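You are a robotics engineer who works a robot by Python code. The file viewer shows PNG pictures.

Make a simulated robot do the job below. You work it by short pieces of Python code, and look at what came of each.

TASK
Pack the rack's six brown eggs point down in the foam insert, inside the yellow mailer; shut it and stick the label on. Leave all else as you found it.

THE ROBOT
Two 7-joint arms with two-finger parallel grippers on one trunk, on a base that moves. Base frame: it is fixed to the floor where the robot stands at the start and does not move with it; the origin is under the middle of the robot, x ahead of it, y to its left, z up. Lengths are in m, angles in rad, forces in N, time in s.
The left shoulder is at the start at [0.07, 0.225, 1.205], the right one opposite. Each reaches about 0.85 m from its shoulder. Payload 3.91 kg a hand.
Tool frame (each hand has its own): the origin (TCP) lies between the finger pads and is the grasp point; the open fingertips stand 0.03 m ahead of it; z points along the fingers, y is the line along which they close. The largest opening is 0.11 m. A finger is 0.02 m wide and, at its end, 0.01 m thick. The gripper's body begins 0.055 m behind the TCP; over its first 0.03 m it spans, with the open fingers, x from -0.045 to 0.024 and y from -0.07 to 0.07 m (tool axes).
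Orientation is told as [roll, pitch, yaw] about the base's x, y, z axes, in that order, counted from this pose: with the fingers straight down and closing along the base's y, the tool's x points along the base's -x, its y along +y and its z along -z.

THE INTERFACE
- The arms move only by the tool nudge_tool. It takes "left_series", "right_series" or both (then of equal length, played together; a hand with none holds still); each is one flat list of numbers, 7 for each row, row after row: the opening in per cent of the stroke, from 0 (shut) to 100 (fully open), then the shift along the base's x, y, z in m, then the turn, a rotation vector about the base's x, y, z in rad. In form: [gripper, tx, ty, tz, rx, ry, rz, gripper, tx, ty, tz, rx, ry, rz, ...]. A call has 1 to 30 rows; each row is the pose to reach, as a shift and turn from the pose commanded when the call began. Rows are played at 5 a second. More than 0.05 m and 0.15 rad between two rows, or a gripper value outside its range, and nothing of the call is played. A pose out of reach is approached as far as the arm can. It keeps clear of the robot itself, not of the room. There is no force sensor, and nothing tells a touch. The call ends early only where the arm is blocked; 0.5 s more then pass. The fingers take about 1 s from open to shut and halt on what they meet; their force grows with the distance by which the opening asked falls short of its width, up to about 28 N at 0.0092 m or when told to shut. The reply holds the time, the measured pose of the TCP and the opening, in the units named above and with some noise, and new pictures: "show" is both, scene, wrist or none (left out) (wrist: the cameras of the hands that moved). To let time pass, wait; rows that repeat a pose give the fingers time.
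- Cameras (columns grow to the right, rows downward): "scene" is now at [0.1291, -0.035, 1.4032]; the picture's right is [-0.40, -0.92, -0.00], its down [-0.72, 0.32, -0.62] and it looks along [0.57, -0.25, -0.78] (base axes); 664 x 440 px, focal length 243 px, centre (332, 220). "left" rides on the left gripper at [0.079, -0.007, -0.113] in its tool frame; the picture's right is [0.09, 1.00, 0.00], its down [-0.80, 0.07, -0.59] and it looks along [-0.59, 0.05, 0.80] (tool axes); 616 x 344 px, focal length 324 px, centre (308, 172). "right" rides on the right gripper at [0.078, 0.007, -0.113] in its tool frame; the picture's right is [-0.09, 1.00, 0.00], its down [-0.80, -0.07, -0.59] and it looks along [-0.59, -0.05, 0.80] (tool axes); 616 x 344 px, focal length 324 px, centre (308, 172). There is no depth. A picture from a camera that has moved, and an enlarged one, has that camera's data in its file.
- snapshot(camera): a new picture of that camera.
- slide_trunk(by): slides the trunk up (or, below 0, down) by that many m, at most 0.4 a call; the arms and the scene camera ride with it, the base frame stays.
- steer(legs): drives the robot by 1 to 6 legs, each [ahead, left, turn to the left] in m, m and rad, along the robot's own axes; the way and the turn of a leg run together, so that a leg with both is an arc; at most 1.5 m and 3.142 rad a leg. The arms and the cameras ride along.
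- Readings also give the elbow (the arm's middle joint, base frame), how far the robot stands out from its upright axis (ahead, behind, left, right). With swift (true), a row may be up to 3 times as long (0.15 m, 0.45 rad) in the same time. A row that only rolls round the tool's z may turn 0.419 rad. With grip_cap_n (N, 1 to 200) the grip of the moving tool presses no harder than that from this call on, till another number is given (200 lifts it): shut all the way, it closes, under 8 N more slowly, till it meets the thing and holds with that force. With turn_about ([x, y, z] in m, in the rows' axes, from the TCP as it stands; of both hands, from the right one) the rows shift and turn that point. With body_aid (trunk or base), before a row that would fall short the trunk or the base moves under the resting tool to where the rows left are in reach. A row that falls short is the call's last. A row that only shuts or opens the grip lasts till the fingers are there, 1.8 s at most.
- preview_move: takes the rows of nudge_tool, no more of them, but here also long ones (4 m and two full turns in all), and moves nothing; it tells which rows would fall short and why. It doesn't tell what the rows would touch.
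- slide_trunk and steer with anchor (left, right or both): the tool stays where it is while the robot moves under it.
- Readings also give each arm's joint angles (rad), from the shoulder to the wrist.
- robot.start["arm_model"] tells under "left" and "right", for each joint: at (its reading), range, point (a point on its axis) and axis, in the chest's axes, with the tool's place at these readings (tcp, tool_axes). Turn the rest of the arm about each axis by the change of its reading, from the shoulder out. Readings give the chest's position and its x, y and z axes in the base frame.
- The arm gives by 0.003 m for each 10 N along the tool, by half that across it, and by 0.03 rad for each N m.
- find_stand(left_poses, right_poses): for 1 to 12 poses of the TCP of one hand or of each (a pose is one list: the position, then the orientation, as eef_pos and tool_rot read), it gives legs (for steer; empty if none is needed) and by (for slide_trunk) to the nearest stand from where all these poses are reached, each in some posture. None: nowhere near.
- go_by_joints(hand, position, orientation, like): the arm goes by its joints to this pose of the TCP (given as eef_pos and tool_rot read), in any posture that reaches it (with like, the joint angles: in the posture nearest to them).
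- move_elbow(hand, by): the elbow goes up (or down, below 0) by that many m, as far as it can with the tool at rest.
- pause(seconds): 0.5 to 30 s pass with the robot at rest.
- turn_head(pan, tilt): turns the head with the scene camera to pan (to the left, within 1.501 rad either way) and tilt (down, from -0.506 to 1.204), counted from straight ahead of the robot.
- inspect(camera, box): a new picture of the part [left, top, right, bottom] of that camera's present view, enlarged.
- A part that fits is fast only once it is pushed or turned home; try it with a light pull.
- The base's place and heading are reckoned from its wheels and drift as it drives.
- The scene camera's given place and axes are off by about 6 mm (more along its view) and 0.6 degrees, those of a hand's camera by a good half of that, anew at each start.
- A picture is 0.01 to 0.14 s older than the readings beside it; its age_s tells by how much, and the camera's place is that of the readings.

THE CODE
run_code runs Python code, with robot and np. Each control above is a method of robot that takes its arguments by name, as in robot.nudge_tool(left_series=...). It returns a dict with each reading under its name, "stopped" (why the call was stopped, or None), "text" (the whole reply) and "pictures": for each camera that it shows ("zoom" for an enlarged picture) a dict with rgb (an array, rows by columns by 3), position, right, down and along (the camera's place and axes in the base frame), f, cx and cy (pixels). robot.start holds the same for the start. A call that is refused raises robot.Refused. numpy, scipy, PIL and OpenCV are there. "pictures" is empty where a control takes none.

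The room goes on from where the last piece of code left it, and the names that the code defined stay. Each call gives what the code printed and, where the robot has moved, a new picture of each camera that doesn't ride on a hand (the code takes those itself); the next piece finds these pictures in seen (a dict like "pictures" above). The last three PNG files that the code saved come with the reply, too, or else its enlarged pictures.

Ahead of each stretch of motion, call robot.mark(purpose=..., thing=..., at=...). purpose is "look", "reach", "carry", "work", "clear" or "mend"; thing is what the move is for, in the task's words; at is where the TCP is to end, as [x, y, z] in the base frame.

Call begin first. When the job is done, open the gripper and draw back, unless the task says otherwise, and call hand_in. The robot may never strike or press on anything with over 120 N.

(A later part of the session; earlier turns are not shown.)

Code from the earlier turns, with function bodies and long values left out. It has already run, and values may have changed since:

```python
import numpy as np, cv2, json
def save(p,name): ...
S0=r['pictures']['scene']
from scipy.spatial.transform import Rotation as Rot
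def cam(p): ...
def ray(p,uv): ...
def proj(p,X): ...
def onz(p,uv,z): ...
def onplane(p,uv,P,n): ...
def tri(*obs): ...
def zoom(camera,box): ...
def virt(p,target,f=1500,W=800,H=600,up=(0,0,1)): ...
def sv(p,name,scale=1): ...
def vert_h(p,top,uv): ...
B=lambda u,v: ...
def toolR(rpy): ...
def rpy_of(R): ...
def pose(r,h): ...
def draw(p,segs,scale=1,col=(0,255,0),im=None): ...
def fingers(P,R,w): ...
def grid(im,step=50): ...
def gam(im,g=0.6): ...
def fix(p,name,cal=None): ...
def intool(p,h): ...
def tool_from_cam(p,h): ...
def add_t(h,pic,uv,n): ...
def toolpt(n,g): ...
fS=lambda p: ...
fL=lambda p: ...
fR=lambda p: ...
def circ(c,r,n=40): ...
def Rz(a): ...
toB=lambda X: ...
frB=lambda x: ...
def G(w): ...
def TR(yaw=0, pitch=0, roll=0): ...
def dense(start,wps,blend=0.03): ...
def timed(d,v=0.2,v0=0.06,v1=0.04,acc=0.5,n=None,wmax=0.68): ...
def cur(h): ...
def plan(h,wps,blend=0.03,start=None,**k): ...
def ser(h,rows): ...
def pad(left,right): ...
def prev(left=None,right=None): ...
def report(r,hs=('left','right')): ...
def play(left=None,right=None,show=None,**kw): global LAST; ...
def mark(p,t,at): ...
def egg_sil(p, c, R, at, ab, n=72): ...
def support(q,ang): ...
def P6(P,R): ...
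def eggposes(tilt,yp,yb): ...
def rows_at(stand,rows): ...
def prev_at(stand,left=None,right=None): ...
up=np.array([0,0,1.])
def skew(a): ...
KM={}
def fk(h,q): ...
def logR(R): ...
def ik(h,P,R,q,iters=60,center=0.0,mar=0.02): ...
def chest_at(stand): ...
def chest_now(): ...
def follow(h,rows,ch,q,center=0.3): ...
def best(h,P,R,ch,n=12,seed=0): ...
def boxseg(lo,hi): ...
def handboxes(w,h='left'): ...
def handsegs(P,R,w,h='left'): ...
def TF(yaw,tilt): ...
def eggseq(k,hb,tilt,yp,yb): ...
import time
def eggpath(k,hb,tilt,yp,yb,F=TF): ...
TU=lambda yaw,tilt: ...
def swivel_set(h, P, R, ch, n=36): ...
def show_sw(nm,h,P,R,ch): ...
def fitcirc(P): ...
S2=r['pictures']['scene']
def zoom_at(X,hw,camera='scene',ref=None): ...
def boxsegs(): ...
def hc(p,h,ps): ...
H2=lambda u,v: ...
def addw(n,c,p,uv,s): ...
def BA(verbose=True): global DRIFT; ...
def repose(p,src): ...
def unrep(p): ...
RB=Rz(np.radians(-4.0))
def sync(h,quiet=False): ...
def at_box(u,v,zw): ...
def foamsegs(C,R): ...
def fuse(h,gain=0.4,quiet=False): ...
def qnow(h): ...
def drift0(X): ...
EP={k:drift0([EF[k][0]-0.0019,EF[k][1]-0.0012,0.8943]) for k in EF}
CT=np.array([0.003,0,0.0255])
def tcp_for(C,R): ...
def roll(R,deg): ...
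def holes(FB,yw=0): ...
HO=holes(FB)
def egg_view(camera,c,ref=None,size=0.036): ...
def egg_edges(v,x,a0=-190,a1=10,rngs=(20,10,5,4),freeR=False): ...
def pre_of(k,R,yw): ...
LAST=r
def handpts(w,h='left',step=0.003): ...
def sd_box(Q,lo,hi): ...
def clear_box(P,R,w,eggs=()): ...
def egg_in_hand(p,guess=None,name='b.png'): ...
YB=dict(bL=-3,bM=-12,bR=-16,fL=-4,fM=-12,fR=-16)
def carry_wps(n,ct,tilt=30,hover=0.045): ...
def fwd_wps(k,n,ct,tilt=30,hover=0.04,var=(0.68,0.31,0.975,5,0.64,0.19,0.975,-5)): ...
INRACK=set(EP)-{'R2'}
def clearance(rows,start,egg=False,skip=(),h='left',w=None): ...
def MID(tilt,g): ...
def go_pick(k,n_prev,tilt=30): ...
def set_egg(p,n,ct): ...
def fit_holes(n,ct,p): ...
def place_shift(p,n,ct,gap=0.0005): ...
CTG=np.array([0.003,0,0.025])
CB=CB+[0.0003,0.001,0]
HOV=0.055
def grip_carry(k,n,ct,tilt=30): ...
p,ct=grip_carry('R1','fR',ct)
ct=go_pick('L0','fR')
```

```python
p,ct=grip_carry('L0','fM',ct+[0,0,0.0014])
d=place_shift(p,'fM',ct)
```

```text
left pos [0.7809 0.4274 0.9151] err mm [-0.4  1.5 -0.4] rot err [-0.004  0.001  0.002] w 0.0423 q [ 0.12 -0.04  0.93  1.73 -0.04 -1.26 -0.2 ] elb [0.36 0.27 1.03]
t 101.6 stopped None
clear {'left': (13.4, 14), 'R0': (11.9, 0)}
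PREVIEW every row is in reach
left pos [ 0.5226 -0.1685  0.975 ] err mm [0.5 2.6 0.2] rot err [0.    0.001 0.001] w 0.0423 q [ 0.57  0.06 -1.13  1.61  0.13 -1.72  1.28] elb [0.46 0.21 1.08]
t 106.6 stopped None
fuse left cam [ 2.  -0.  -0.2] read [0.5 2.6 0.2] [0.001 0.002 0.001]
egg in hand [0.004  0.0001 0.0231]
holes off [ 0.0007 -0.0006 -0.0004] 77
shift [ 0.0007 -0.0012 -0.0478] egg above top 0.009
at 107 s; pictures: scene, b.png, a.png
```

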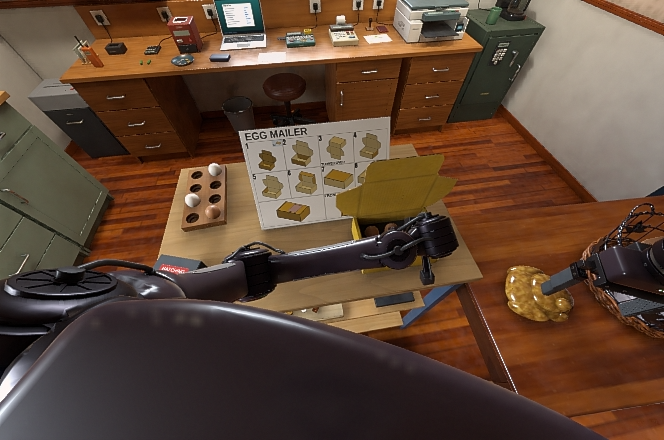

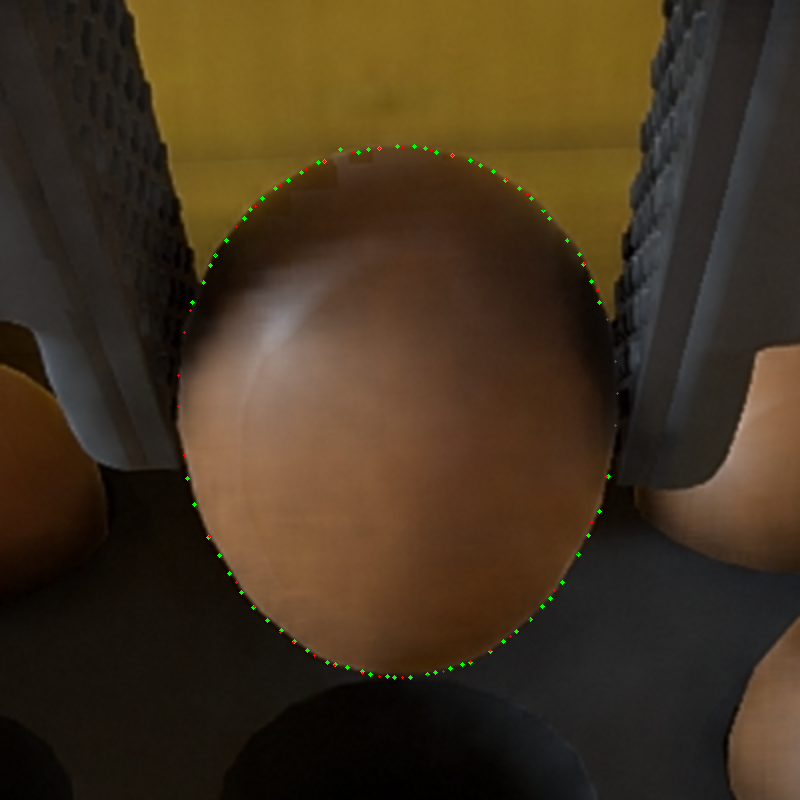

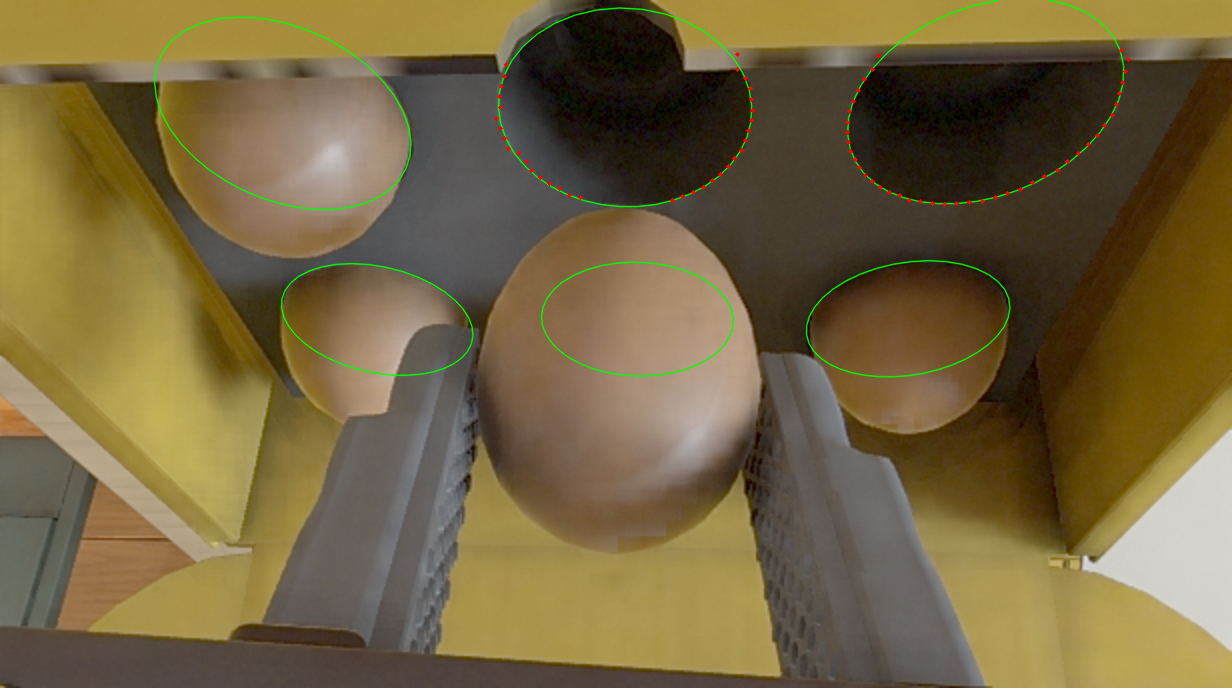

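```python
set_egg(p,'fM',ct)
ct=go_pick('R0','fM')
```

```text
holes off [ 0.0007 -0.0006 -0.0004] 77
shift [ 0.0008 -0.0012 -0.0478] egg above top 0.009
left pos [ 0.5226 -0.1717  0.928 ] err mm [-0.9  0.1  1. ] rot err [-0.001  0.    -0.001] w 0.0423 q [ 0.55  0.06 -1.18  1.51  0.15 -1.61  1.31] elb [0.46 0.21 1.07]
t 107.8 stopped None
left pos [ 0.5224 -0.172   0.928 ] err mm [-1.1 -0.2  1. ] rot err [-0.001 -0.003  0.001] w 0.0475 q [ 0.55  0.06 -1.19  1.51  0.15 -1.61  1.31] elb [0.46 0.21 1.07]
t 108.5 stopped None
fuse left cam [ 0.5 -1.7  2.1] read [-1.1 -0.2  1. ] [-0.001 -0.002  0.   ]
egg rel hole [-0.0003 -0.0007  0.0021]
clear {'R0': (5.7, 17), 'fM': (2.7, 0), 'fR': (6.5, 0)}
PREVIEW every row is in reach
left pos [0.7771 0.3588 0.9157] err mm [-3.6  1.  -1.3] rot err [-0.002  0.004 -0.001] w 0.0562 q [-0.01 -0.01  0.66  1.8   0.05 -1.26 -0.01] elb [0.33 0.29 1.02]
t 112.8 stopped None
fuse left cam [-1.8  1.2 -2.8] read [-3.6  1.  -1.3] [-0.001  0.005 -0.   ]
egg R0 [ 0.0022  0.0002 -0.0016] in tool [-0.001  -0.0017  0.0257]
at 113 s; pictures: scene, a.png, c.png, b.png
```

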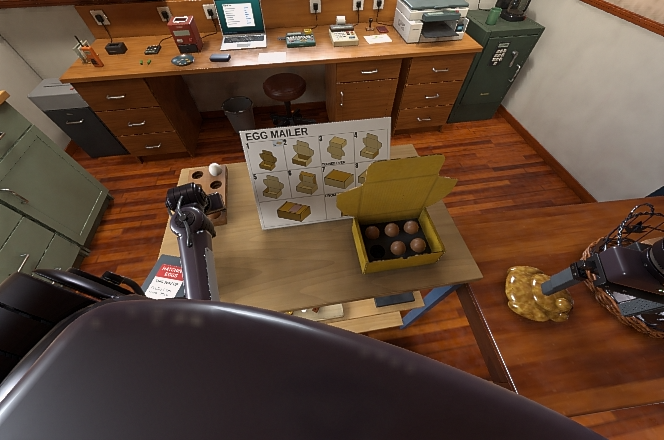

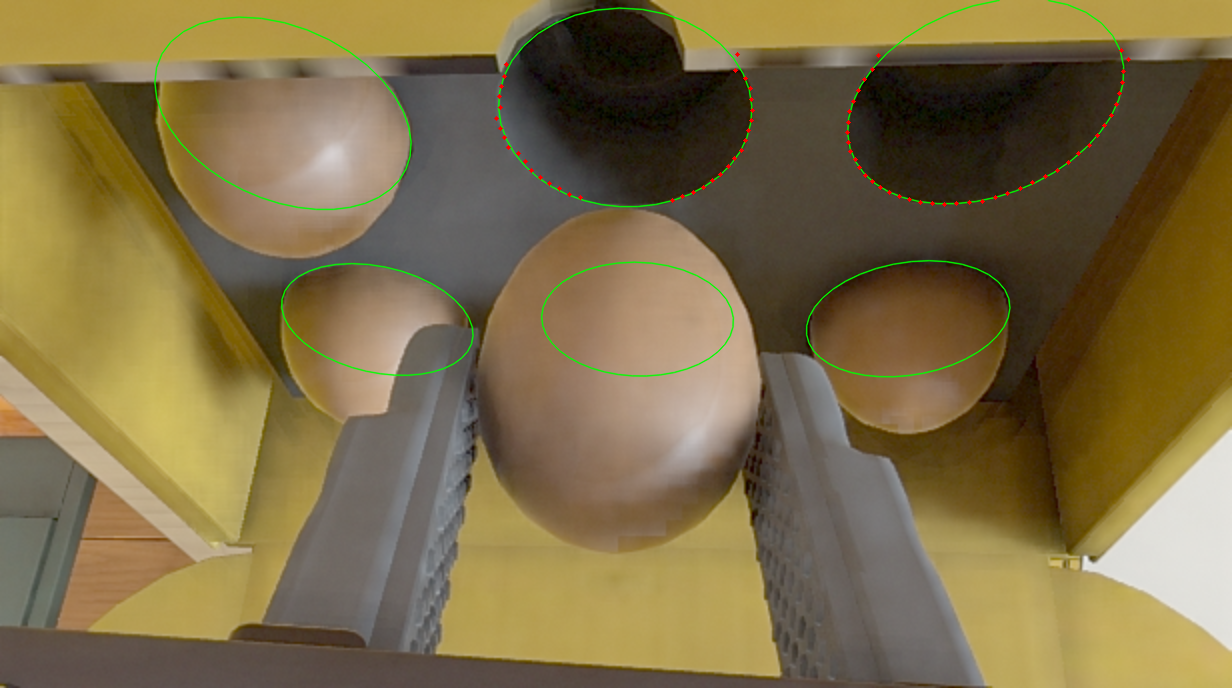

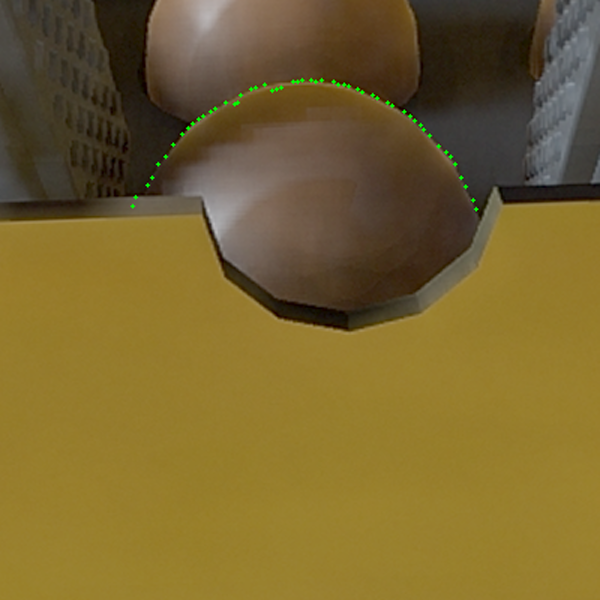

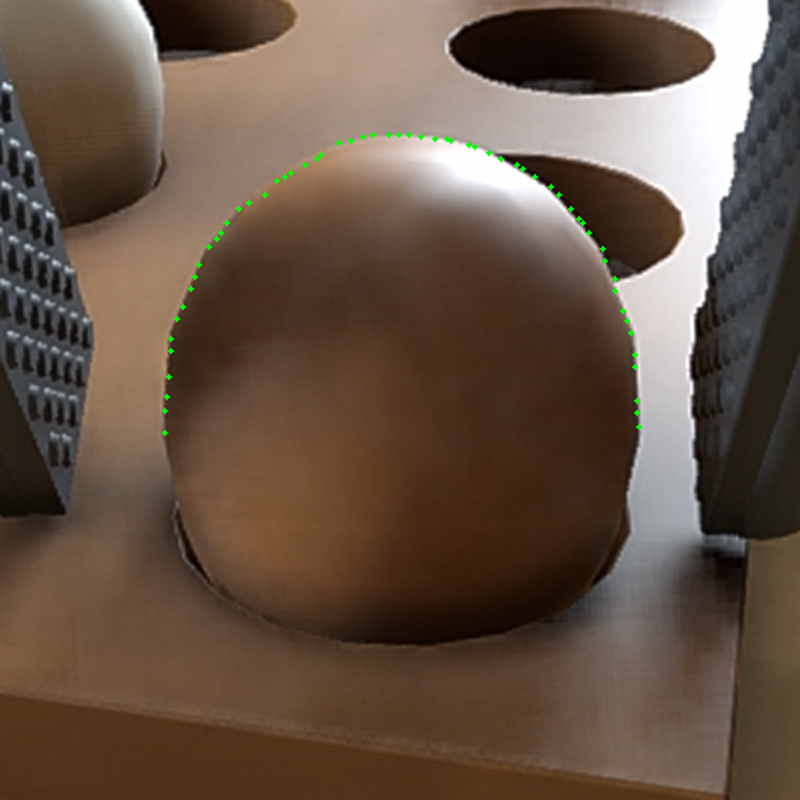

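```python
p,ct=grip_carry('R0','fL',ct)
d=place_shift(p,'fL',ct)
```

```text
left pos [0.7812 0.3574 0.9157] err mm [-1.8 -0.  -1.4] rot err [ 0.004 -0.002 -0.003] w 0.0425 q [-0.01  0.01  0.65  1.78  0.06 -1.26 -0.01] elb [0.33 0.3  1.02]
t 115.1 stopped None
clear {'left': (13.4, 14)}
PREVIEW every row is in reach
left pos [ 0.5263 -0.1111  0.9726] err mm [ 0.1  0.3 -2.2] rot err [-0.    -0.002 -0.004] w 0.0425 q [ 0.52  0.21 -1.14  1.78  0.12 -1.8   1.42] elb [0.47 0.25 1.07]
t 119.9 stopped None
fuse left cam [ 2.  -0.3 -1.9] read [ 0.1  0.3 -2.2] [ 0.001 -0.002 -0.004]
egg in hand [0.004  0.0002 0.0238]
holes off [0.0001 0.0008 0.0007] 31
shift [-0.0002  0.0008 -0.0449] egg above top 0.0084
at 120 s; pictures: scene, b.png, a.png
```

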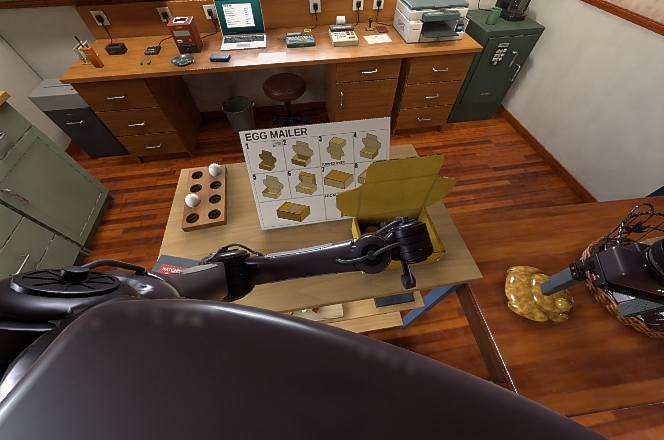

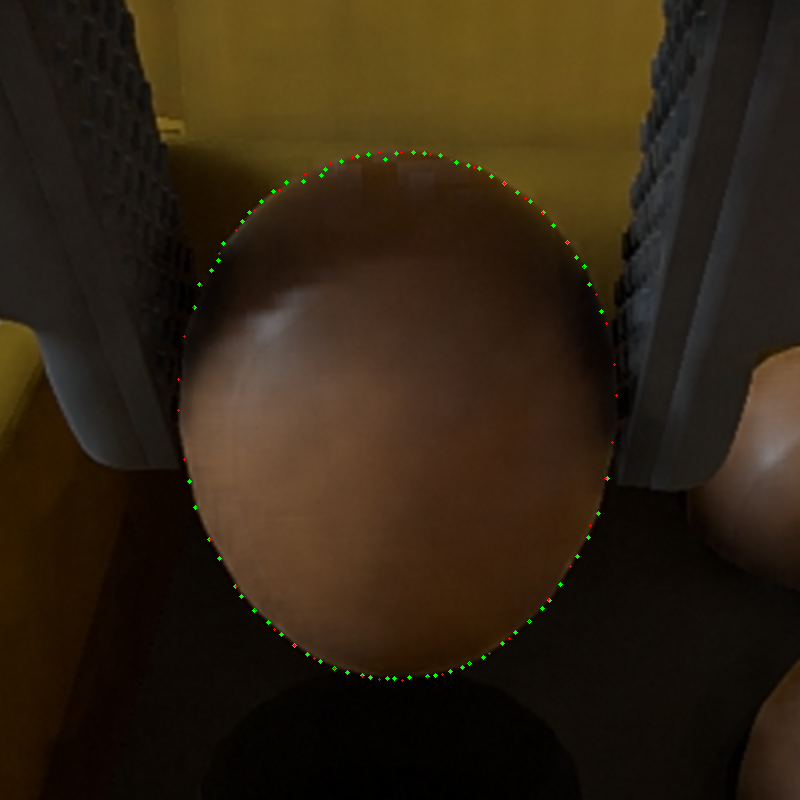

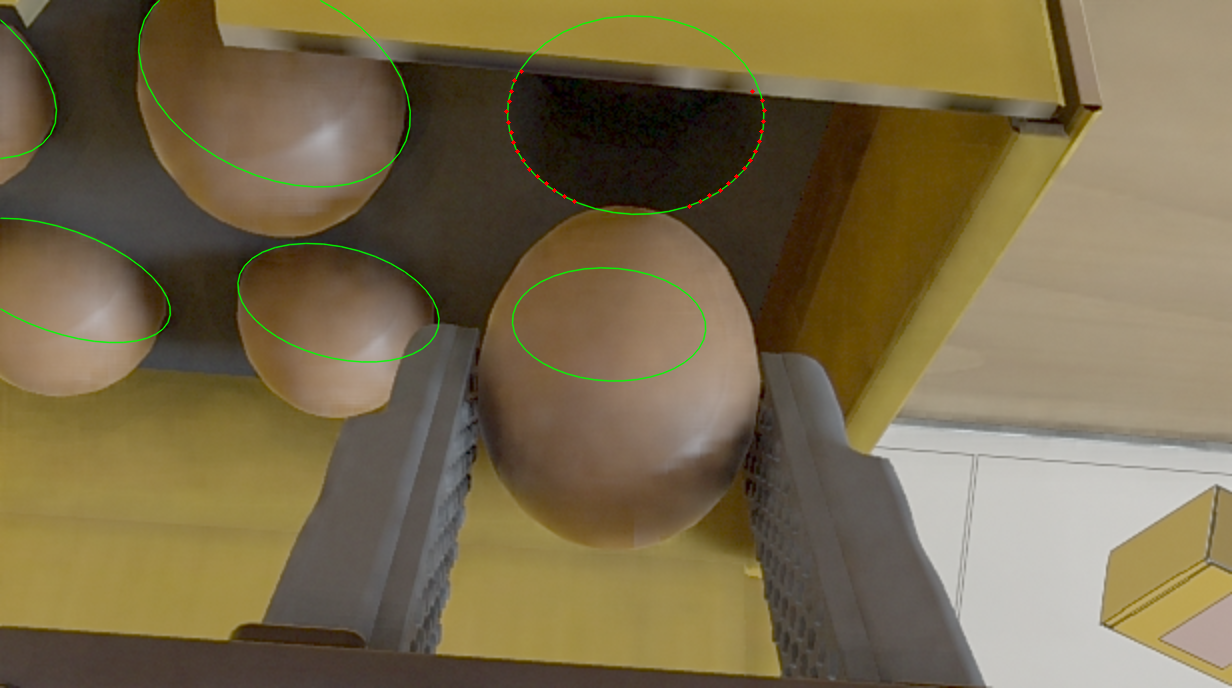

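```python
set_egg(p,'fL',ct)
print(LAST['text'])
```

```text
holes off [0.0001 0.0008 0.0007] 31
shift [-0.0002  0.0008 -0.045 ] egg above top 0.0084
left pos [ 0.5282 -0.1099  0.9281] err mm [ 1.7  0.7 -0.9] rot err [ 0.001 -0.002 -0.002] w 0.0425 q [ 0.5   0.22 -1.2   1.7   0.13 -1.7   1.46] elb [0.47 0.26 1.07]
t 121.0 stopped None
left pos [ 0.5277 -0.1101  0.9286] err mm [ 1.2  0.5 -0.4] rot err [ 0.001 -0.002 -0.002] w 0.0481 q [ 0.5   0.22 -1.2   1.7   0.13 -1.7   1.46] elb [0.47 0.26 1.07]
t 121.8 stopped None
fuse left cam [ 0.6 -0.2 -0.4] read [ 1.2  0.5 -0.4] [ 0.001 -0.001 -0.001]
egg rel hole [ 0.0011  0.0004 -0.0005]
t: 121.8
left_eef_pos: [0.5277, -0.1101, 0.9286]
left_tool_rot: [0.002, -0.526, -0.074]
left_gripper_width: 0.0481
left_joint angles: [0.501, 0.222, -1.196, 1.696, 0.131, -1.703, 1.459]
left_elbow: [0.4694, 0.2562, 1.0698]
right_eef_pos: [0.2726, -0.3638, 1.1318]
right_tool_rot: [0.001, 0.003, -0.527]
right_gripper_width: 0.1101
right_joint angles: [-0.195, 1.929, 0.272, 2.185, -1.412, 0.321, 2.295]
right_elbow: [-0.0177, -0.36, 1.4294]
left joints allow a turn about the tool's z of: [1.396, -2.443]
trunk travel left (down, up): [-0.821, 0.119]
robot x, y, heading: [0.1418, 0.1303, -0.528]
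stands out: [0.49, 0.265, 0.337, 0.585]
chest position: [0.144, 0.1275, 1.3266]
chest axes: [[0.8647, -0.5024, -0.003], [0.5024, 0.8647, 0.0017], [0.0018, -0.003, 1.0]]
head pan, tilt: [0.3, 0.97]
at 122 s; pictures: scene, a.png, c.png
```

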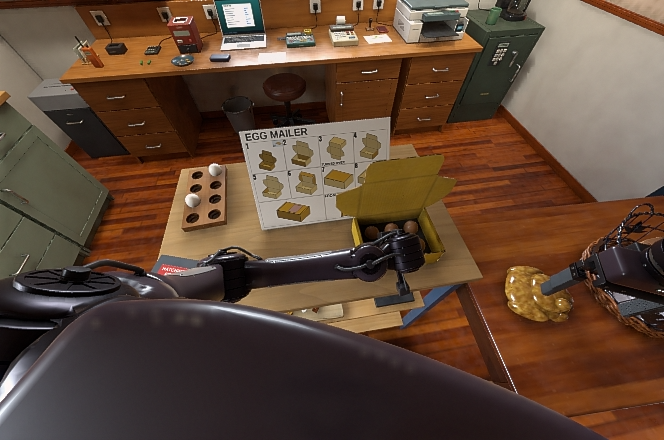

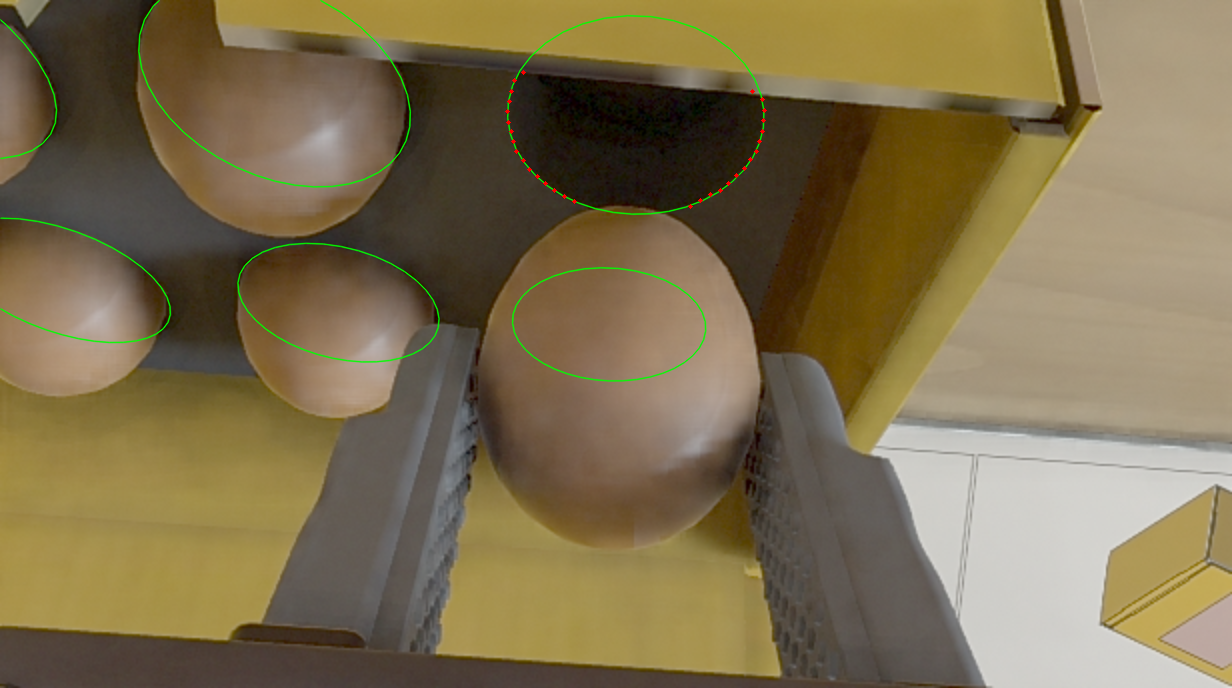

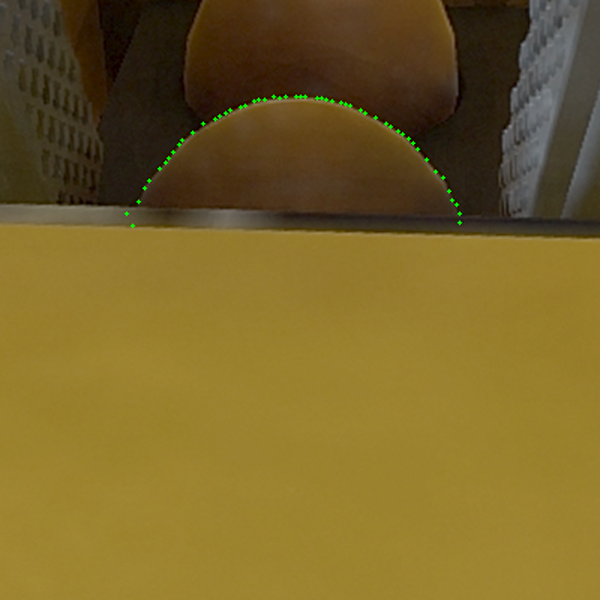

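```python
HU,HZ,VC,LL=0.0745,0.0740,0.1000,0.1445
def lidframe(dl):
    d=np.radians(dl);es=np.array([-np.sin(d),0,np.cos(d)]);en=np.array([-np.cos(d),0,-np.sin(d)]);return es,en  # along the lid, and inward normal
def dust_pose(side,al,dl,gam_=65,flip=False,ht=0.026,st_=0.108,back=0.0):
    es,en=lidframe(dl);a=np.radians(al);g=np.radians(gam_);er=np.cos(a)*np.array([0,side,0.])+np.sin(a)*en
    z=-np.cos(g)*er-np.sin(g)*es;x=np.sin(g)*er-np.cos(g)*es
    if flip:x=-x
    tip=np.array([HU,side*VC,HZ])+st_*es+ht*er
    return frB(tip-(0.03+back)*z),RB@np.array([x,np.cross(z,x),z]).T
def dust_path(side,gam_,flip,dmax=62):
    return [dust_pose(side,0,0,gam_,flip,back=0.04)+(0,)]+[dust_pose(side,a,0,gam_,flip)+(0,) for a in(0,15,30,45,60,75,91)]+[dust_pose(side,91,d,gam_,flip)+(0,) for d in np.linspace(10,dmax,6)]
SEED={'left':[np.array([0.5,0.3,-0.5,1.7,0,-1.6,0.]),np.array([0.8,0.9,-0.8,1.7,-0.9,-1,0.]),np.array([2,0.4,-2.1,1.6,-1.1,0.4,1.])]}
SEED['right']=SEED['left']
def eval_path(h,rows,ch,seeds=None):
    bestr=None
    for q in (SEED[h] if seeds is None else seeds):
      for q7 in(-1.5,1.5):
        q=q.copy();q[6]=q7;c,Rc=ch;q,e=ik(h,Rc.T@(rows[0][0]-c),Rc.T@rows[0][1],q,center=0.3)
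        if e>2e-3:continue
        o=follow(h,rows,ch,q);sc=min(x[2] for x in o)-10*max(x[1] for x in o)
        if bestr is None or sc>bestr[0]:bestr=(round(float(sc),2),o[0][0].round(1),o[-1][0].round(1))
    return bestr
t0=time.time()
for stand in[(0.03,-0.08,-10,0.12),(0.03,-0.08,-10,0.22),(-0.03,-0.08,-8,0.12)]:
  ch=chest_at(stand)
  for gm in(55,68):
    for flip in(False,True):
      print(stand,gm,flip,eval_path('left',dust_path(1,gm,flip),ch),eval_path('right',dust_path(-1,gm,flip),ch))
print(time.time()-t0)
print('brown table',[tri((fS(S0),a),(fS(S2),b)) for a,b in(((466,240),(527,294)),)])
```

```text
(0.03, -0.08, -10, 0.12) 55 False (-0.11, array([ 1.8,  0.8, -1.9,  1.4, -0.9,  0.6,  0.9]), array([ 1.3,  0.1, -2.5,  1.7, -0.4, -2. ,  3. ])) (0.19, array([ 1.8,  0.5, -2. ,  1. , -1. ,  0.9,  0.6]), array([ 0.1,  0.5, -1.2,  1.6,  1.1,  0. ,  0.5]))
(0.03, -0.08, -10, 0.12) 55 True (-1.44, array([ 1.7,  0.8, -1.7,  1.3, -1.1,  0.6, -2.3]), array([ 1.7, -0.4, -2.5,  1.7, -1.4, -0.9,  1. ])) (0.11, array([ 1.8,  0.5, -2.1,  1. , -0.9,  0.9, -2.5]), array([ 0.1,  0.5, -1.3,  1.6,  1.2,  0. , -2.6]))
(0.03, -0.08, -10, 0.12) 68 False (-0.0, array([ 1.9,  0.6, -2. ,  1.3, -1.1,  0.5,  0.9]), array([ 1.4,  0.2, -2.5,  1.9, -0.3, -1.9,  2.8])) (0.17, array([ 1.9,  0.4, -2.1,  1. , -1.1,  0.8,  0.7]), array([ 0.4,  0.7, -1.5,  1.8,  1.2, -0.4,  0.5]))
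(0.03, -0.08, -10, 0.12) 68 True (-0.95, array([ 1.9,  0.6, -2.1,  1.3, -1. ,  0.6, -2.2]), array([ 1.8, -0.4, -2.5,  1.8, -1.4, -0.8,  1.1])) (0.07, array([ 1.9,  0.4, -2.2,  1.1, -1. ,  0.8, -2.4]), array([ 0.4,  0.7, -1.6,  1.8,  1.2, -0.4, -2.6]))
(0.03, -0.08, -10, 0.22) 55 False (-0.03, array([ 0.6, -0.3,  0.4,  1.3,  0.4, -1.9, -2.1]), array([-0.1,  0. , -0.8,  1.1,  1.1,  0.5,  0.5])) (0.25, array([ 1.5,  0.4, -1.9,  0.8, -1. ,  0.8,  0.4]), array([ 0.1,  0.3, -1.2,  1.1,  1.2,  0.2,  0.7]))
(0.03, -0.08, -10, 0.22) 55 True (0.02, array([ 1.6,  0.7, -2. ,  1.3, -0.7,  0.6, -2.3]), array([ 1. , -0. , -2.5,  1.2, -0.9, -2. ,  0.3])) (0.24, array([ 1.6,  0.4, -2.1,  0.9, -0.8,  0.9, -2.5]), array([ 0.1,  0.3, -1.2,  1.1,  1.2,  0.2, -2.4]))
(0.03, -0.08, -10, 0.22) 68 False (0.09, array([ 0.6, -0.2,  0.2,  1.4,  0.3, -1.9, -1.8]), array([-0.1,  0.2, -0.9,  1.4,  1. ,  0.1,  0.3])) (0.24, array([ 1.7,  0.4, -2.1,  0.9, -1. ,  0.7,  0.6]), array([ 0.4,  0.5, -1.6,  1.4,  1.2, -0.3,  0.8]))
(0.03, -0.08, -10, 0.22) 68 True (0.14, array([ 1.5,  0.6, -1.8,  1.2, -1.1,  0.3, -2.4]), array([ 1.1,  0.1, -2.4,  1.4, -0.9, -1.8,  0.3])) (0.23, array([ 1.7,  0.4, -2.2,  1. , -0.9,  0.7, -2.5]), array([ 0.4,  0.5, -1.6,  1.4,  1.2, -0.3, -2.3]))
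(-0.03, -0.08, -8, 0.12) 55 False (0.03, array([ 0.9, -0.2,  0.5,  1.1,  0.3, -2. , -1.9]), array([ 0. ,  0.2, -0.9,  1.5,  1. ,  0.2,  0.3])) (0.21, array([ 1.7,  0.3, -2.3,  0.6, -0.7,  1.2,  0.7]), array([ 0.4,  0.5, -1.4,  1.4,  1.2, -0.1,  0.7]))
(-0.03, -0.08, -8, 0.12) 55 True (0.1, array([ 1.7,  0.5, -2. ,  0.9, -1. ,  0.8, -2.4]), array([ 1.3,  0.1, -2.4,  1.5, -0.9, -1.9,  0.2])) (0.21, array([ 1.7,  0.3, -2.3,  0.6, -0.7,  1.2, -2.4]), array([ 0.4,  0.5, -1.4,  1.4,  1.2, -0.1, -2.5]))
(-0.03, -0.08, -8, 0.12) 68 False (0.04, array([ 0.9, -0.2,  0.2,  1.1,  0.2, -2. , -1.7]), array([ 0.1,  0.3, -1.1,  1.6,  1.1, -0.3,  0.3])) (0.16, array([ 1.8,  0.1, -2.4,  0.6, -1. ,  1.1,  0.7]), array([ 0.7,  0.6, -1.8,  1.6,  1.2, -0.6,  0.8]))
(-0.03, -0.08, -8, 0.12) 68 True (0.17, array([ 1.9,  0.3, -2.2,  0.9, -1. ,  0.8, -2.3]), array([ 1.4,  0.2, -2.4,  1.7, -0.8, -1.7,  0.1])) (0.15, array([ 1.8,  0.2, -2.4,  0.6, -0.9,  1.1, -2.4]), array([ 0.7,  0.6, -1.8,  1.6,  1.2, -0.6, -2.4]))
11.230072975158691
brown table [(array([ 0.34946366, -0.60886285,  0.72955463]), [0.0134, 0.0134])]
at 122 s; pictures: none, as the robot has not moved
```

```python
def all_ik(h,P,R,ch,n7=120):
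    # all postures, by q7; nominal geometry, left arm in chest axes (the right one is mirrored)
    c,Rc=ch;P=Rc.T@(P-c);R=Rc.T@R
    if h=='right':M=np.diag([1,-1,1.]);P=M@P+[0,0.004,0];R=M@R@M
    S=np.array([0.0655,0.227,0.]);z=R[:,2];Wp=P-0.19*z
    q7=np.linspace(-3.0,3.0,n7)[:,None];q6=np.linspace(-2.0,2.0,81)[None,:]
    X6=(-R[:,0])*np.cos(q7)[...,None]-R[:,1]*np.sin(q7)[...,None];Y6=(-R[:,0])*np.sin(q7)[...,None]+R[:,1]*np.cos(q7)[...,None];Z6=-z
    l1=np.hypot(0.021,0.30);l2=np.hypot(0.019,0.285);b1=np.arctan2(0.021,0.30);b2=np.arctan2(0.019,0.285)
    def ev(X6,Y6,q6):
        X5=X6*np.cos(q6)[...,None]-Z6*np.sin(q6)[...,None];Z5=X6*np.sin(q6)[...,None]+Z6*np.cos(q6)[...,None]
        D=S-(Wp+0.075*Z5);d=np.linalg.norm(D,axis=-1);ca=(l2*l2+d*d-l1*l1)/(2*l2*d);a=np.arccos(np.clip(ca,-1,1))
        return (D*X5).sum(-1)/d-np.sin(a-b2+2*b2*0) if False else (D*X5).sum(-1)/d-np.sin(a+b2*SG2),X5,Z5,D,d,a,ca
    f,_,_,_,_,_,ca=ev(X6,Y6,q6*np.ones_like(q7));i,j=np.where((f[:,:-1]*f[:,1:]<0)&(np.abs(ca[:,:-1])<1)&(np.abs(ca[:,1:])<1))
    if len(i)==0:return np.zeros((0,7)),np.zeros(0),np.zeros((0,3))
    a6=q6[0,j]+0.05*f[i,j]/(f[i,j]-f[i,j+1]);a7=q7[i,0];Y=Y6[i,0];_,X5,Z5,D,d,a,ca=ev(X6[i,0],Y,a6)
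    Z4=D-X5*(D*X5).sum(-1)[:,None];Z4/=np.linalg.norm(Z4,axis=1)[:,None];Y4=np.cross(Z4,X5)
    a5=np.arctan2((Y*Z4).sum(1),(Y*Y4).sum(1))
    a4=np.arccos(np.clip((d*d-l1*l1-l2*l2)/(2*l1*l2),-1,1))+b1+b2
    X3=X5*np.cos(a4)[:,None]-Z4*np.sin(a4)[:,None];Z3=X5*np.sin(a4)[:,None]+Z4*np.cos(a4)[:,None]
    E=S+0.021*X3-0.3*Z3;out=[];Es=[]
    for br in(0,1):
        a2=np.arcsin(np.clip(-Z3[:,1],-1,1));a1=np.arctan2(-Z3[:,0],Z3[:,2])
        if br:a2=np.pi-a2;a1=(a1+np.pi+1.5)%(2*np.pi)-1.5
        else:a1=(a1+1.5)%(2*np.pi)-1.5
        X1=np.stack([np.cos(a1),0*a1,np.sin(a1)],1);Y2=np.cross(Z3,X1);a3=np.arctan2((X3*Y2).sum(1),(X3*X1).sum(1))
        out.append(np.stack([a1,a2,a3,a4,a5,a6,a7],1));Es.append(E)
    Q=np.vstack(out);E=np.vstack(Es);lim=KM[h]['lim'];m=np.minimum(Q-lim[:,0],lim[:,1]-Q).min(1);ok=m>0
    if h=='right':E=E*[1,-1,1]
    return Q[ok],m[ok],E[ok]@Rc.T+c
for SG2 in(1,-1):
  for h in('left','right'):
    ch=chest_now();P,R,w=pose(LAST,h);Q,m,E=all_ik(h,P,R,ch,n7=600);k=np.abs(Q-qnow(h)).max(1).argmin();print(SG2,h,Q[k].round(2),qnow(h).round(2),E[k].round(3))
```

```text
1 left [ 0.5   0.21 -1.18  1.68  0.11 -1.69  1.47] [ 0.5   0.22 -1.2   1.7   0.13 -1.7   1.46] [0.466 0.254 1.07 ]
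1 right [-0.19  1.96  0.24  2.17 -1.38  0.34  2.29] [-0.2   1.93  0.27  2.18 -1.41  0.32  2.3 ] [-0.015 -0.361  1.439]
-1 left [ 0.43  0.33 -1.14  1.7   0.02 -1.59  1.53] [ 0.5   0.22 -1.2   1.7   0.13 -1.7   1.46] [0.466 0.295 1.067]
-1 right [ 0.13  1.94 -0.05  2.17 -1.43  0.35  2.16] [-0.2   1.93  0.27  2.18 -1.41  0.32  2.3 ] [-0.048 -0.347  1.435]
at 122 s; pictures: none, as the robot has not moved
```

```python
SG2=1
def densify(poses,dp=0.03,dr=0.13):
    out=[poses[0]]
    for a,b in zip(poses[:-1],poses[1:]):
        rv=Rot.from_matrix(b[1]@a[1].T).as_rotvec();n=int(max(1,np.ceil(np.linalg.norm(b[0]-a[0])/dp),np.ceil(np.linalg.norm(rv)/dr)))
        for k in range(1,n+1):out.append((a[0]+(b[0]-a[0])*k/n,Rot.from_rotvec(rv*k/n).as_matrix()@a[1],0))
    return out
def corridor(h,poses,ch,q0=None,step=0.3,verbose=False):
    poses=densify(poses);sol=[all_ik(h,p[0],p[1],ch) for p in poses];back=[]
    Q,m,E=sol[0]
    if len(Q)==0:return -1,0
    val=m.copy() if q0 is None else np.where(np.abs(Q-q0).max(1)<step,1.0,-1)
    for i in range(1,len(sol)):
        Q2,m2,_=sol[i]
        if len(Q2)==0:return -1,round(i/len(sol),2)
        D=np.abs(Q2[:,None]-Q[None]).max(2);V=np.where(D<step,val[None]-1e-3*D**2,-1);k=V.argmax(1);val=np.minimum(V.max(1),m2);back.append(k);Q=Q2
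        if val.max()<0:return -1,round(i/len(sol),2)
    k=val.argmax();sc=val[k];path=[k]
    for b in back[::-1]:k=b[k];path.append(k)
    path=path[::-1];Qp=np.array([s[0][k] for s,k in zip(sol,path)]);Ep=np.array([s[2][k] for s,k in zip(sol,path)])
    if verbose:
        for q,e in list(zip(Qp,Ep))[::max(1,len(Qp)//10)]:print('    ',q.round(2),e.round(2))
    return round(float(sc),2),Qp[0].round(1).tolist(),Qp[-1].round(1).tolist()
t0=time.time()
for stand in[(0.03,-0.09,-4,0.12),(0.03,-0.09,-4,0.23),(-0.03,-0.09,-4,0.12),(-0.03,-0.09,-4,0.23),(0.08,-0.09,-4,0.23),(-0.03,-0.09,-4,0.0),(0.03,-0.05,-12,0.23)]:
  ch=chest_at(stand)
  for gm in(55,68):
    for flip in(False,):
      print(stand,gm,flip,corridor('left',dust_path(1,gm,flip),ch),corridor('right',dust_path(-1,gm,flip),ch))
print(time.time()-t0)
```

```text
(0.03, -0.09, -4, 0.12) 55 False (-1, 0.97) (-1, 0.79)
(0.03, -0.09, -4, 0.12) 68 False (0.07, [1.9, 0.4, -2.1, 1.2, -1.0, 0.7, 0.9], [1.5, 0.1, -2.5, 1.8, -0.4, -1.8, 2.9]) (-1, 0.85)
(0.03, -0.09, -4, 0.23) 55 False (0.39, [1.5, 0.5, -1.9, 1.1, -0.8, 0.6, 0.7], [-0.0, -0.0, -0.9, 1.0, 1.1, 0.5, 0.5]) (0.57, [1.6, 0.6, -2.0, 1.0, -0.9, 0.8, 0.6], [-0.2, 0.2, -0.7, 1.2, 0.8, 0.5, 0.5])
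(0.03, -0.09, -4, 0.23) 68 False (0.13, [1.6, 0.4, -2.0, 1.1, -0.9, 0.5, 0.8], [0.3, 0.3, -1.5, 1.2, 1.3, -0.3, 0.7]) (0.1, [0.7, -0.2, 0.4, 1.3, -0.0, -1.9, -1.7], [0.0, 0.5, -1.1, 1.4, 1.1, -0.0, 0.6])
(-0.03, -0.09, -4, 0.12) 55 False (0.16, [1.7, 0.3, -2.1, 0.8, -0.9, 0.9, 0.7], [0.3, 0.3, -1.4, 1.3, 1.3, -0.1, 0.5]) (0.08, [1.3, 0.1, 1.0, 0.2, -1.3, -1.9, -0.6], [0.2, 0.5, -1.2, 1.5, 1.2, -0.0, 0.6])
(-0.03, -0.09, -4, 0.12) 68 False (0.1, [1.3, -0.2, -0.0, 0.4, 1.3, -1.9, -2.7], [0.4, 0.4, -1.5, 1.6, 1.2, -0.5, 0.5]) (0.03, [1.3, 0.1, 0.8, 0.3, -1.4, -1.9, -0.4], [0.2, 0.6, -1.2, 1.7, 1.0, -0.4, 0.5])
(-0.03, -0.09, -4, 0.23) 55 False (0.36, [1.5, 0.2, -2.0, 0.6, -0.9, 0.9, 0.6], [0.2, -0.0, -1.0, 0.8, 1.1, 0.4, 0.7]) (0.37, [1.5, 0.3, -2.2, 0.4, -0.9, 1.1, 0.5], [0.1, 0.2, -1.0, 1.0, 1.1, 0.3, 0.7])
(-0.03, -0.09, -4, 0.23) 68 False (0.34, [1.6, 0.1, -2.1, 0.5, -1.0, 0.8, 0.6], [0.3, 0.2, -1.3, 1.1, 1.1, -0.2, 0.7]) (0.36, [1.6, 0.2, -2.2, 0.5, -1.1, 0.9, 0.5], [0.3, 0.4, -1.3, 1.3, 1.1, -0.2, 0.8])
(0.08, -0.09, -4, 0.23) 55 False (0.41, [1.5, 0.7, -1.9, 1.4, -0.8, 0.5, 0.8], [-0.2, 0.0, -0.8, 1.1, 1.0, 0.6, 0.4]) (0.48, [1.6, 0.8, -2.0, 1.3, -0.8, 0.6, 0.6], [-0.3, 0.2, -0.8, 1.3, 1.0, 0.5, 0.5])
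(0.08, -0.09, -4, 0.23) 68 False (0.09, [0.5, -0.3, 0.1, 1.5, 0.2, -1.9, -1.7], [0.1, 0.3, -1.5, 1.3, 1.4, -0.2, 0.6]) (0.01, [0.5, -0.2, 0.4, 1.5, 0.0, -2.0, -1.8], [-0.1, 0.5, -1.1, 1.5, 1.1, 0.0, 0.6])
(-0.03, -0.09, -4, 0.0) 55 False (0.1, [2.0, 0.3, -2.2, 0.7, -1.1, 1.1, 0.7], [1.7, 0.2, -2.4, 1.9, -0.5, -1.8, 2.9]) (-1, 0.88)
(-0.03, -0.09, -4, 0.0) 68 False (0.05, [2.0, 0.0, -2.4, 0.6, -1.2, 1.2, 0.7], [1.7, 0.3, -2.2, 2.0, -0.8, -1.6, 2.9]) (-1, 0.94)
(0.03, -0.05, -12, 0.23) 55 False (0.33, [1.5, 0.7, -1.9, 1.3, -0.8, 0.5, 0.8], [-0.1, -0.1, -0.8, 1.0, 1.1, 0.5, 0.5]) (0.48, [1.5, 0.3, -2.1, 0.6, -1.0, 1.0, 0.4], [0.0, 0.3, -1.0, 1.1, 1.0, 0.4, 0.7])
(0.03, -0.05, -12, 0.23) 68 False (0.14, [0.6, -0.3, 0.2, 1.4, 0.1, -1.9, -1.6], [0.1, 0.2, -1.3, 1.2, 1.3, -0.2, 0.6]) (0.2, [1.6, 0.3, -2.1, 0.8, -1.0, 0.8, 0.5], [0.3, 0.5, -1.5, 1.3, 1.1, -0.2, 0.8])
3.651719331741333
at 122 s; pictures: none, as the robot has not moved
```

```python
def swiv(h,P,R,E,ch):
    c,Rc=ch;sg=1 if h=='left' else -1;S=c+Rc@np.array([0.0655,sg*0.225,0]);a=P-0.19*R[:,2]-S;a/=np.linalg.norm(a);d=np.array([0,0,-1.]);d=d-a*(a@d);d/=np.linalg.norm(d);e=E-S
    return np.degrees(np.arctan2(sg*e@np.cross(a,d),e@d))
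def bands(h,poses,ch,mm=0.03):
    for p in poses:
        Q,m,E=all_ik(h,p[0],p[1],ch,n7=500);s=swiv(h,p[0],p[1],E,ch);line=''
        for a in range(-30,180,5):
            k=(s>=a-1)&(s<a+6);v=m[k].max() if k.any() else 0;line+=' ' if v<mm else str(min(9,int(v*10)))
        print('   |'+line+'|')
print('    '+''.join('%-6d'%a for a in range(-30,180,30)))
for stand in[(0.03,-0.08,-8,0.23)]:
  for gm in(40,48,55):
    for h,sd in(('left',1),('right',-1)):
        print(stand,gm,h);bands(h,dust_path(sd,gm,False,58),chest_at(stand))
print('now');bands('left',[cur('left')],chest_now());bands('right',[cur('right')],chest_now())
for h in('left','right'):print(swiv(h,*pose(LAST,h)[:2],np.array(LAST[h+'_elbow']),chest_now()))
```

```text
-30   0     30    60    90    120   150   
(0.03, -0.08, -8, 0.23) 40 left
   |                    01223567764310        |
   |                   011234578764310        |
   |           0011223345667899764321         |
   |  0001112223344456677899998654210         |
   |01123345555666778888887777754321          |
   |01123345667777777777777777653210          |
   |0122344566666666666666666665432100        |
   |0112334556677777777777777653210    0      |
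   |1123345566555555555667665444321 0110      |
   |123344555544433322211111121101111110      |
   |223445555433221110            22          |
   |233445544322110              111          |
   |233344322100                   0          |
   |2000                                      |
(0.03, -0.08, -8, 0.23) 40 right
   |11122222211           0        664333322 1|
   |22233222221  11               5654332222 1|
   |                00112234578875421         |
   |         001112234455678999764310         |
   |11111122233344556677899999865321          |
   |01123345566777888888777777754310          |
   |01123445667777777777777777653210          |
   |0122344566777777777777777765432210        |
   |01233455666666777777776665432110          |
   |12234456677777776655554443211             |
   |123345567777765544332211100               |
   |1233455667765443221100                    |
   |223344556654322100                        |
   |2233444420                                |
(0.03, -0.08, -8, 0.23) 48 left
   |                   001123456765320        |
   |                  0011234567765321        |
   |            0011223345567888654210        |
   |000 00001112223344556678998754310         |
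   |011233334444455566777888887653210         |
   |011233455677777777777777777543210         |
   |01123445667777777777777777765432110       |
   | 012234456677777777776655433210           |
   |0122344556666777777777777653210  000      |
   |122344555555444443444555433333001110      |
   |2234455555443322211100    00  12210       |
   |23344555443222100            120          |
   |23344444322110               011          |
   |233333210                      00         |
(0.03, -0.08, -8, 0.23) 48 right
   |11111100000000                5541000000  |
   |2222221111111 1  1            663111111   |
   |                 01122344567764310        |
   |           0011223344566788864321         |
   |111111111222333445566778998754210         |
   |011233444555556667778888887653210         |
   |011233456677777777777777777543210         |
   |01123345667777777777777777765432110       |
   |012234556666666666666666665432210         |
   |1123445666666666666666665432110           |
   |12234556777777666554443333210             |
   |1233455677776554433221100                 |
   |223345566665543321100                     |
   |2233445555432110                          |
(0.03, -0.08, -8, 0.23) 55 left
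   |10                  00122345665321        |
   |                  00112234566654210       |
   |             001112233455677754310        |
   |000     00011122333445667887643210        |
   |0112233222233334445566678886543210        |
   |0012334455555555555666777876543210        |
   | 0123345566777666555566666765443210       |
   | 0122334566666775544333444322110          |
   |0112334556777777777777765432110   000     |
   |122334555555555666777766655421  0110      |
   |123345555544433332222233322122011110      |
   |2334455554433221110           22          |
   |2334455443321110             120          |
   |2334444321100                 00          |
(0.03, -0.08, -8, 0.23) 55 right
   |000                         1355420       |
   |222111100000                2455420   000 |
   |                 00112234456765321        |
   |            0011122334456777654210        |
   |111110001111122333445566788754321         |
   |011233333333334445556677888654321         |
   |0112334556665555555666777776543210        |
   | 0123345566777766555555566665443210       |
   |0122344566666666666666666665433210        |
   |012334566666666666666666654322100         |
   |122345566666777776666665432210            |
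   |12334556777776655443332221110             |
   |12344556777665443221110                   |
   |2234455666554322110                       |
now
   |          223332            011221110     |
   |                            012333210     |
36.97576229238346
114.100366727171
at 122 s; pictures: none, as the robot has not moved
```

```python
z=zoom('scene',[420,250,600,440]);sv(grid(gam(z['rgb'])),'a.png',1.5);ZT=z
sv(grid(gam(S0['rgb'][200:340,360:520].repeat(5,0).repeat(5,1))),'b.png')
def label_pose(P,yaw,pitch=0,rollsign=1):
    z=Rz(np.radians(yaw))@np.array([np.cos(np.radians(pitch)),0,-np.sin(np.radians(pitch))]);x=rollsign*Rz(np.radians(yaw))@np.array([0,1.,0])
    return (np.array(P,float),np.array([x,np.cross(z,x),z]).T,0)
for stand in[(0.03,-0.08,-8,0.23),(0.03,-0.08,-8,0.1),(0.03,-0.08,-8,0.0),(0.03,-0.04,-8,0.0),(0.03,-0.04,0,0.0),(0.03,0.05,0,0.0)]:
  for rs in(1,-1):
    ps=[label_pose([0.43,0.485,0.934],-22,0,rs),label_pose([0.474,0.467,0.934],-22,0,rs),label_pose([0.45,0.45,0.98],-22,0,rs),label_pose([0.46,0.15,0.99],-10,0,rs),label_pose(frB([-0.07,0,0.12]),-4,7,rs),label_pose(frB([-0.07,0,0.09]),-4,7,rs)]
    print(stand,rs,corridor('left',ps,chest_at(stand)))
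```

```text
(0.03, -0.08, -8, 0.23) 1 (-1, 0)
(0.03, -0.08, -8, 0.23) -1 (-1, 0)
(0.03, -0.08, -8, 0.1) 1 (0.33, [-0.6, 0.7, 0.7, 1.0, -0.9, 1.0, -1.4], [-0.1, -0.0, -1.0, 1.6, 1.1, -0.0, -1.6])
(0.03, -0.08, -8, 0.1) -1 (0.33, [-0.6, 0.7, 0.7, 1.0, -0.9, 1.1, 1.8], [-0.1, -0.0, -1.0, 1.6, 1.1, -0.0, 1.5])
(0.03, -0.08, -8, 0.0) 1 (0.05, [-0.7, 0.6, 1.0, 1.4, -1.0, 0.8, -1.2], [0.0, -0.0, -1.1, 1.8, 1.2, -0.2, -1.8])
(0.03, -0.08, -8, 0.0) -1 (0.04, [-0.7, 0.6, 1.0, 1.4, -1.0, 0.8, 1.9], [-0.1, -0.1, -1.0, 1.9, 1.1, -0.1, 1.2])
(0.03, -0.04, -8, 0.0) 1 (0.04, [-0.7, 0.5, 1.1, 1.5, -1.0, 0.7, -1.2], [-0.1, -0.2, -1.0, 1.7, 1.1, -0.1, -1.9])
(0.03, -0.04, -8, 0.0) -1 (0.04, [-0.7, 0.5, 1.0, 1.5, -0.9, 0.8, 2.0], [-0.2, -0.3, -1.0, 1.7, 1.0, -0.0, 1.2])
(0.03, -0.04, 0, 0.0) 1 (0.11, [-0.6, 0.6, 0.9, 1.5, -0.9, 0.7, -1.1], [0.0, -0.2, -1.2, 1.6, 1.1, -0.2, -1.8])
(0.03, -0.04, 0, 0.0) -1 (0.11, [-0.6, 0.6, 0.8, 1.6, -0.9, 0.7, 2.0], [-0.0, -0.2, -1.1, 1.6, 1.1, -0.1, 1.3])
(0.03, 0.05, 0, 0.0) 1 (-1, 0.9)
(0.03, 0.05, 0, 0.0) -1 (-1, 0.9)
at 122 s; pictures: a.png, b.png
```

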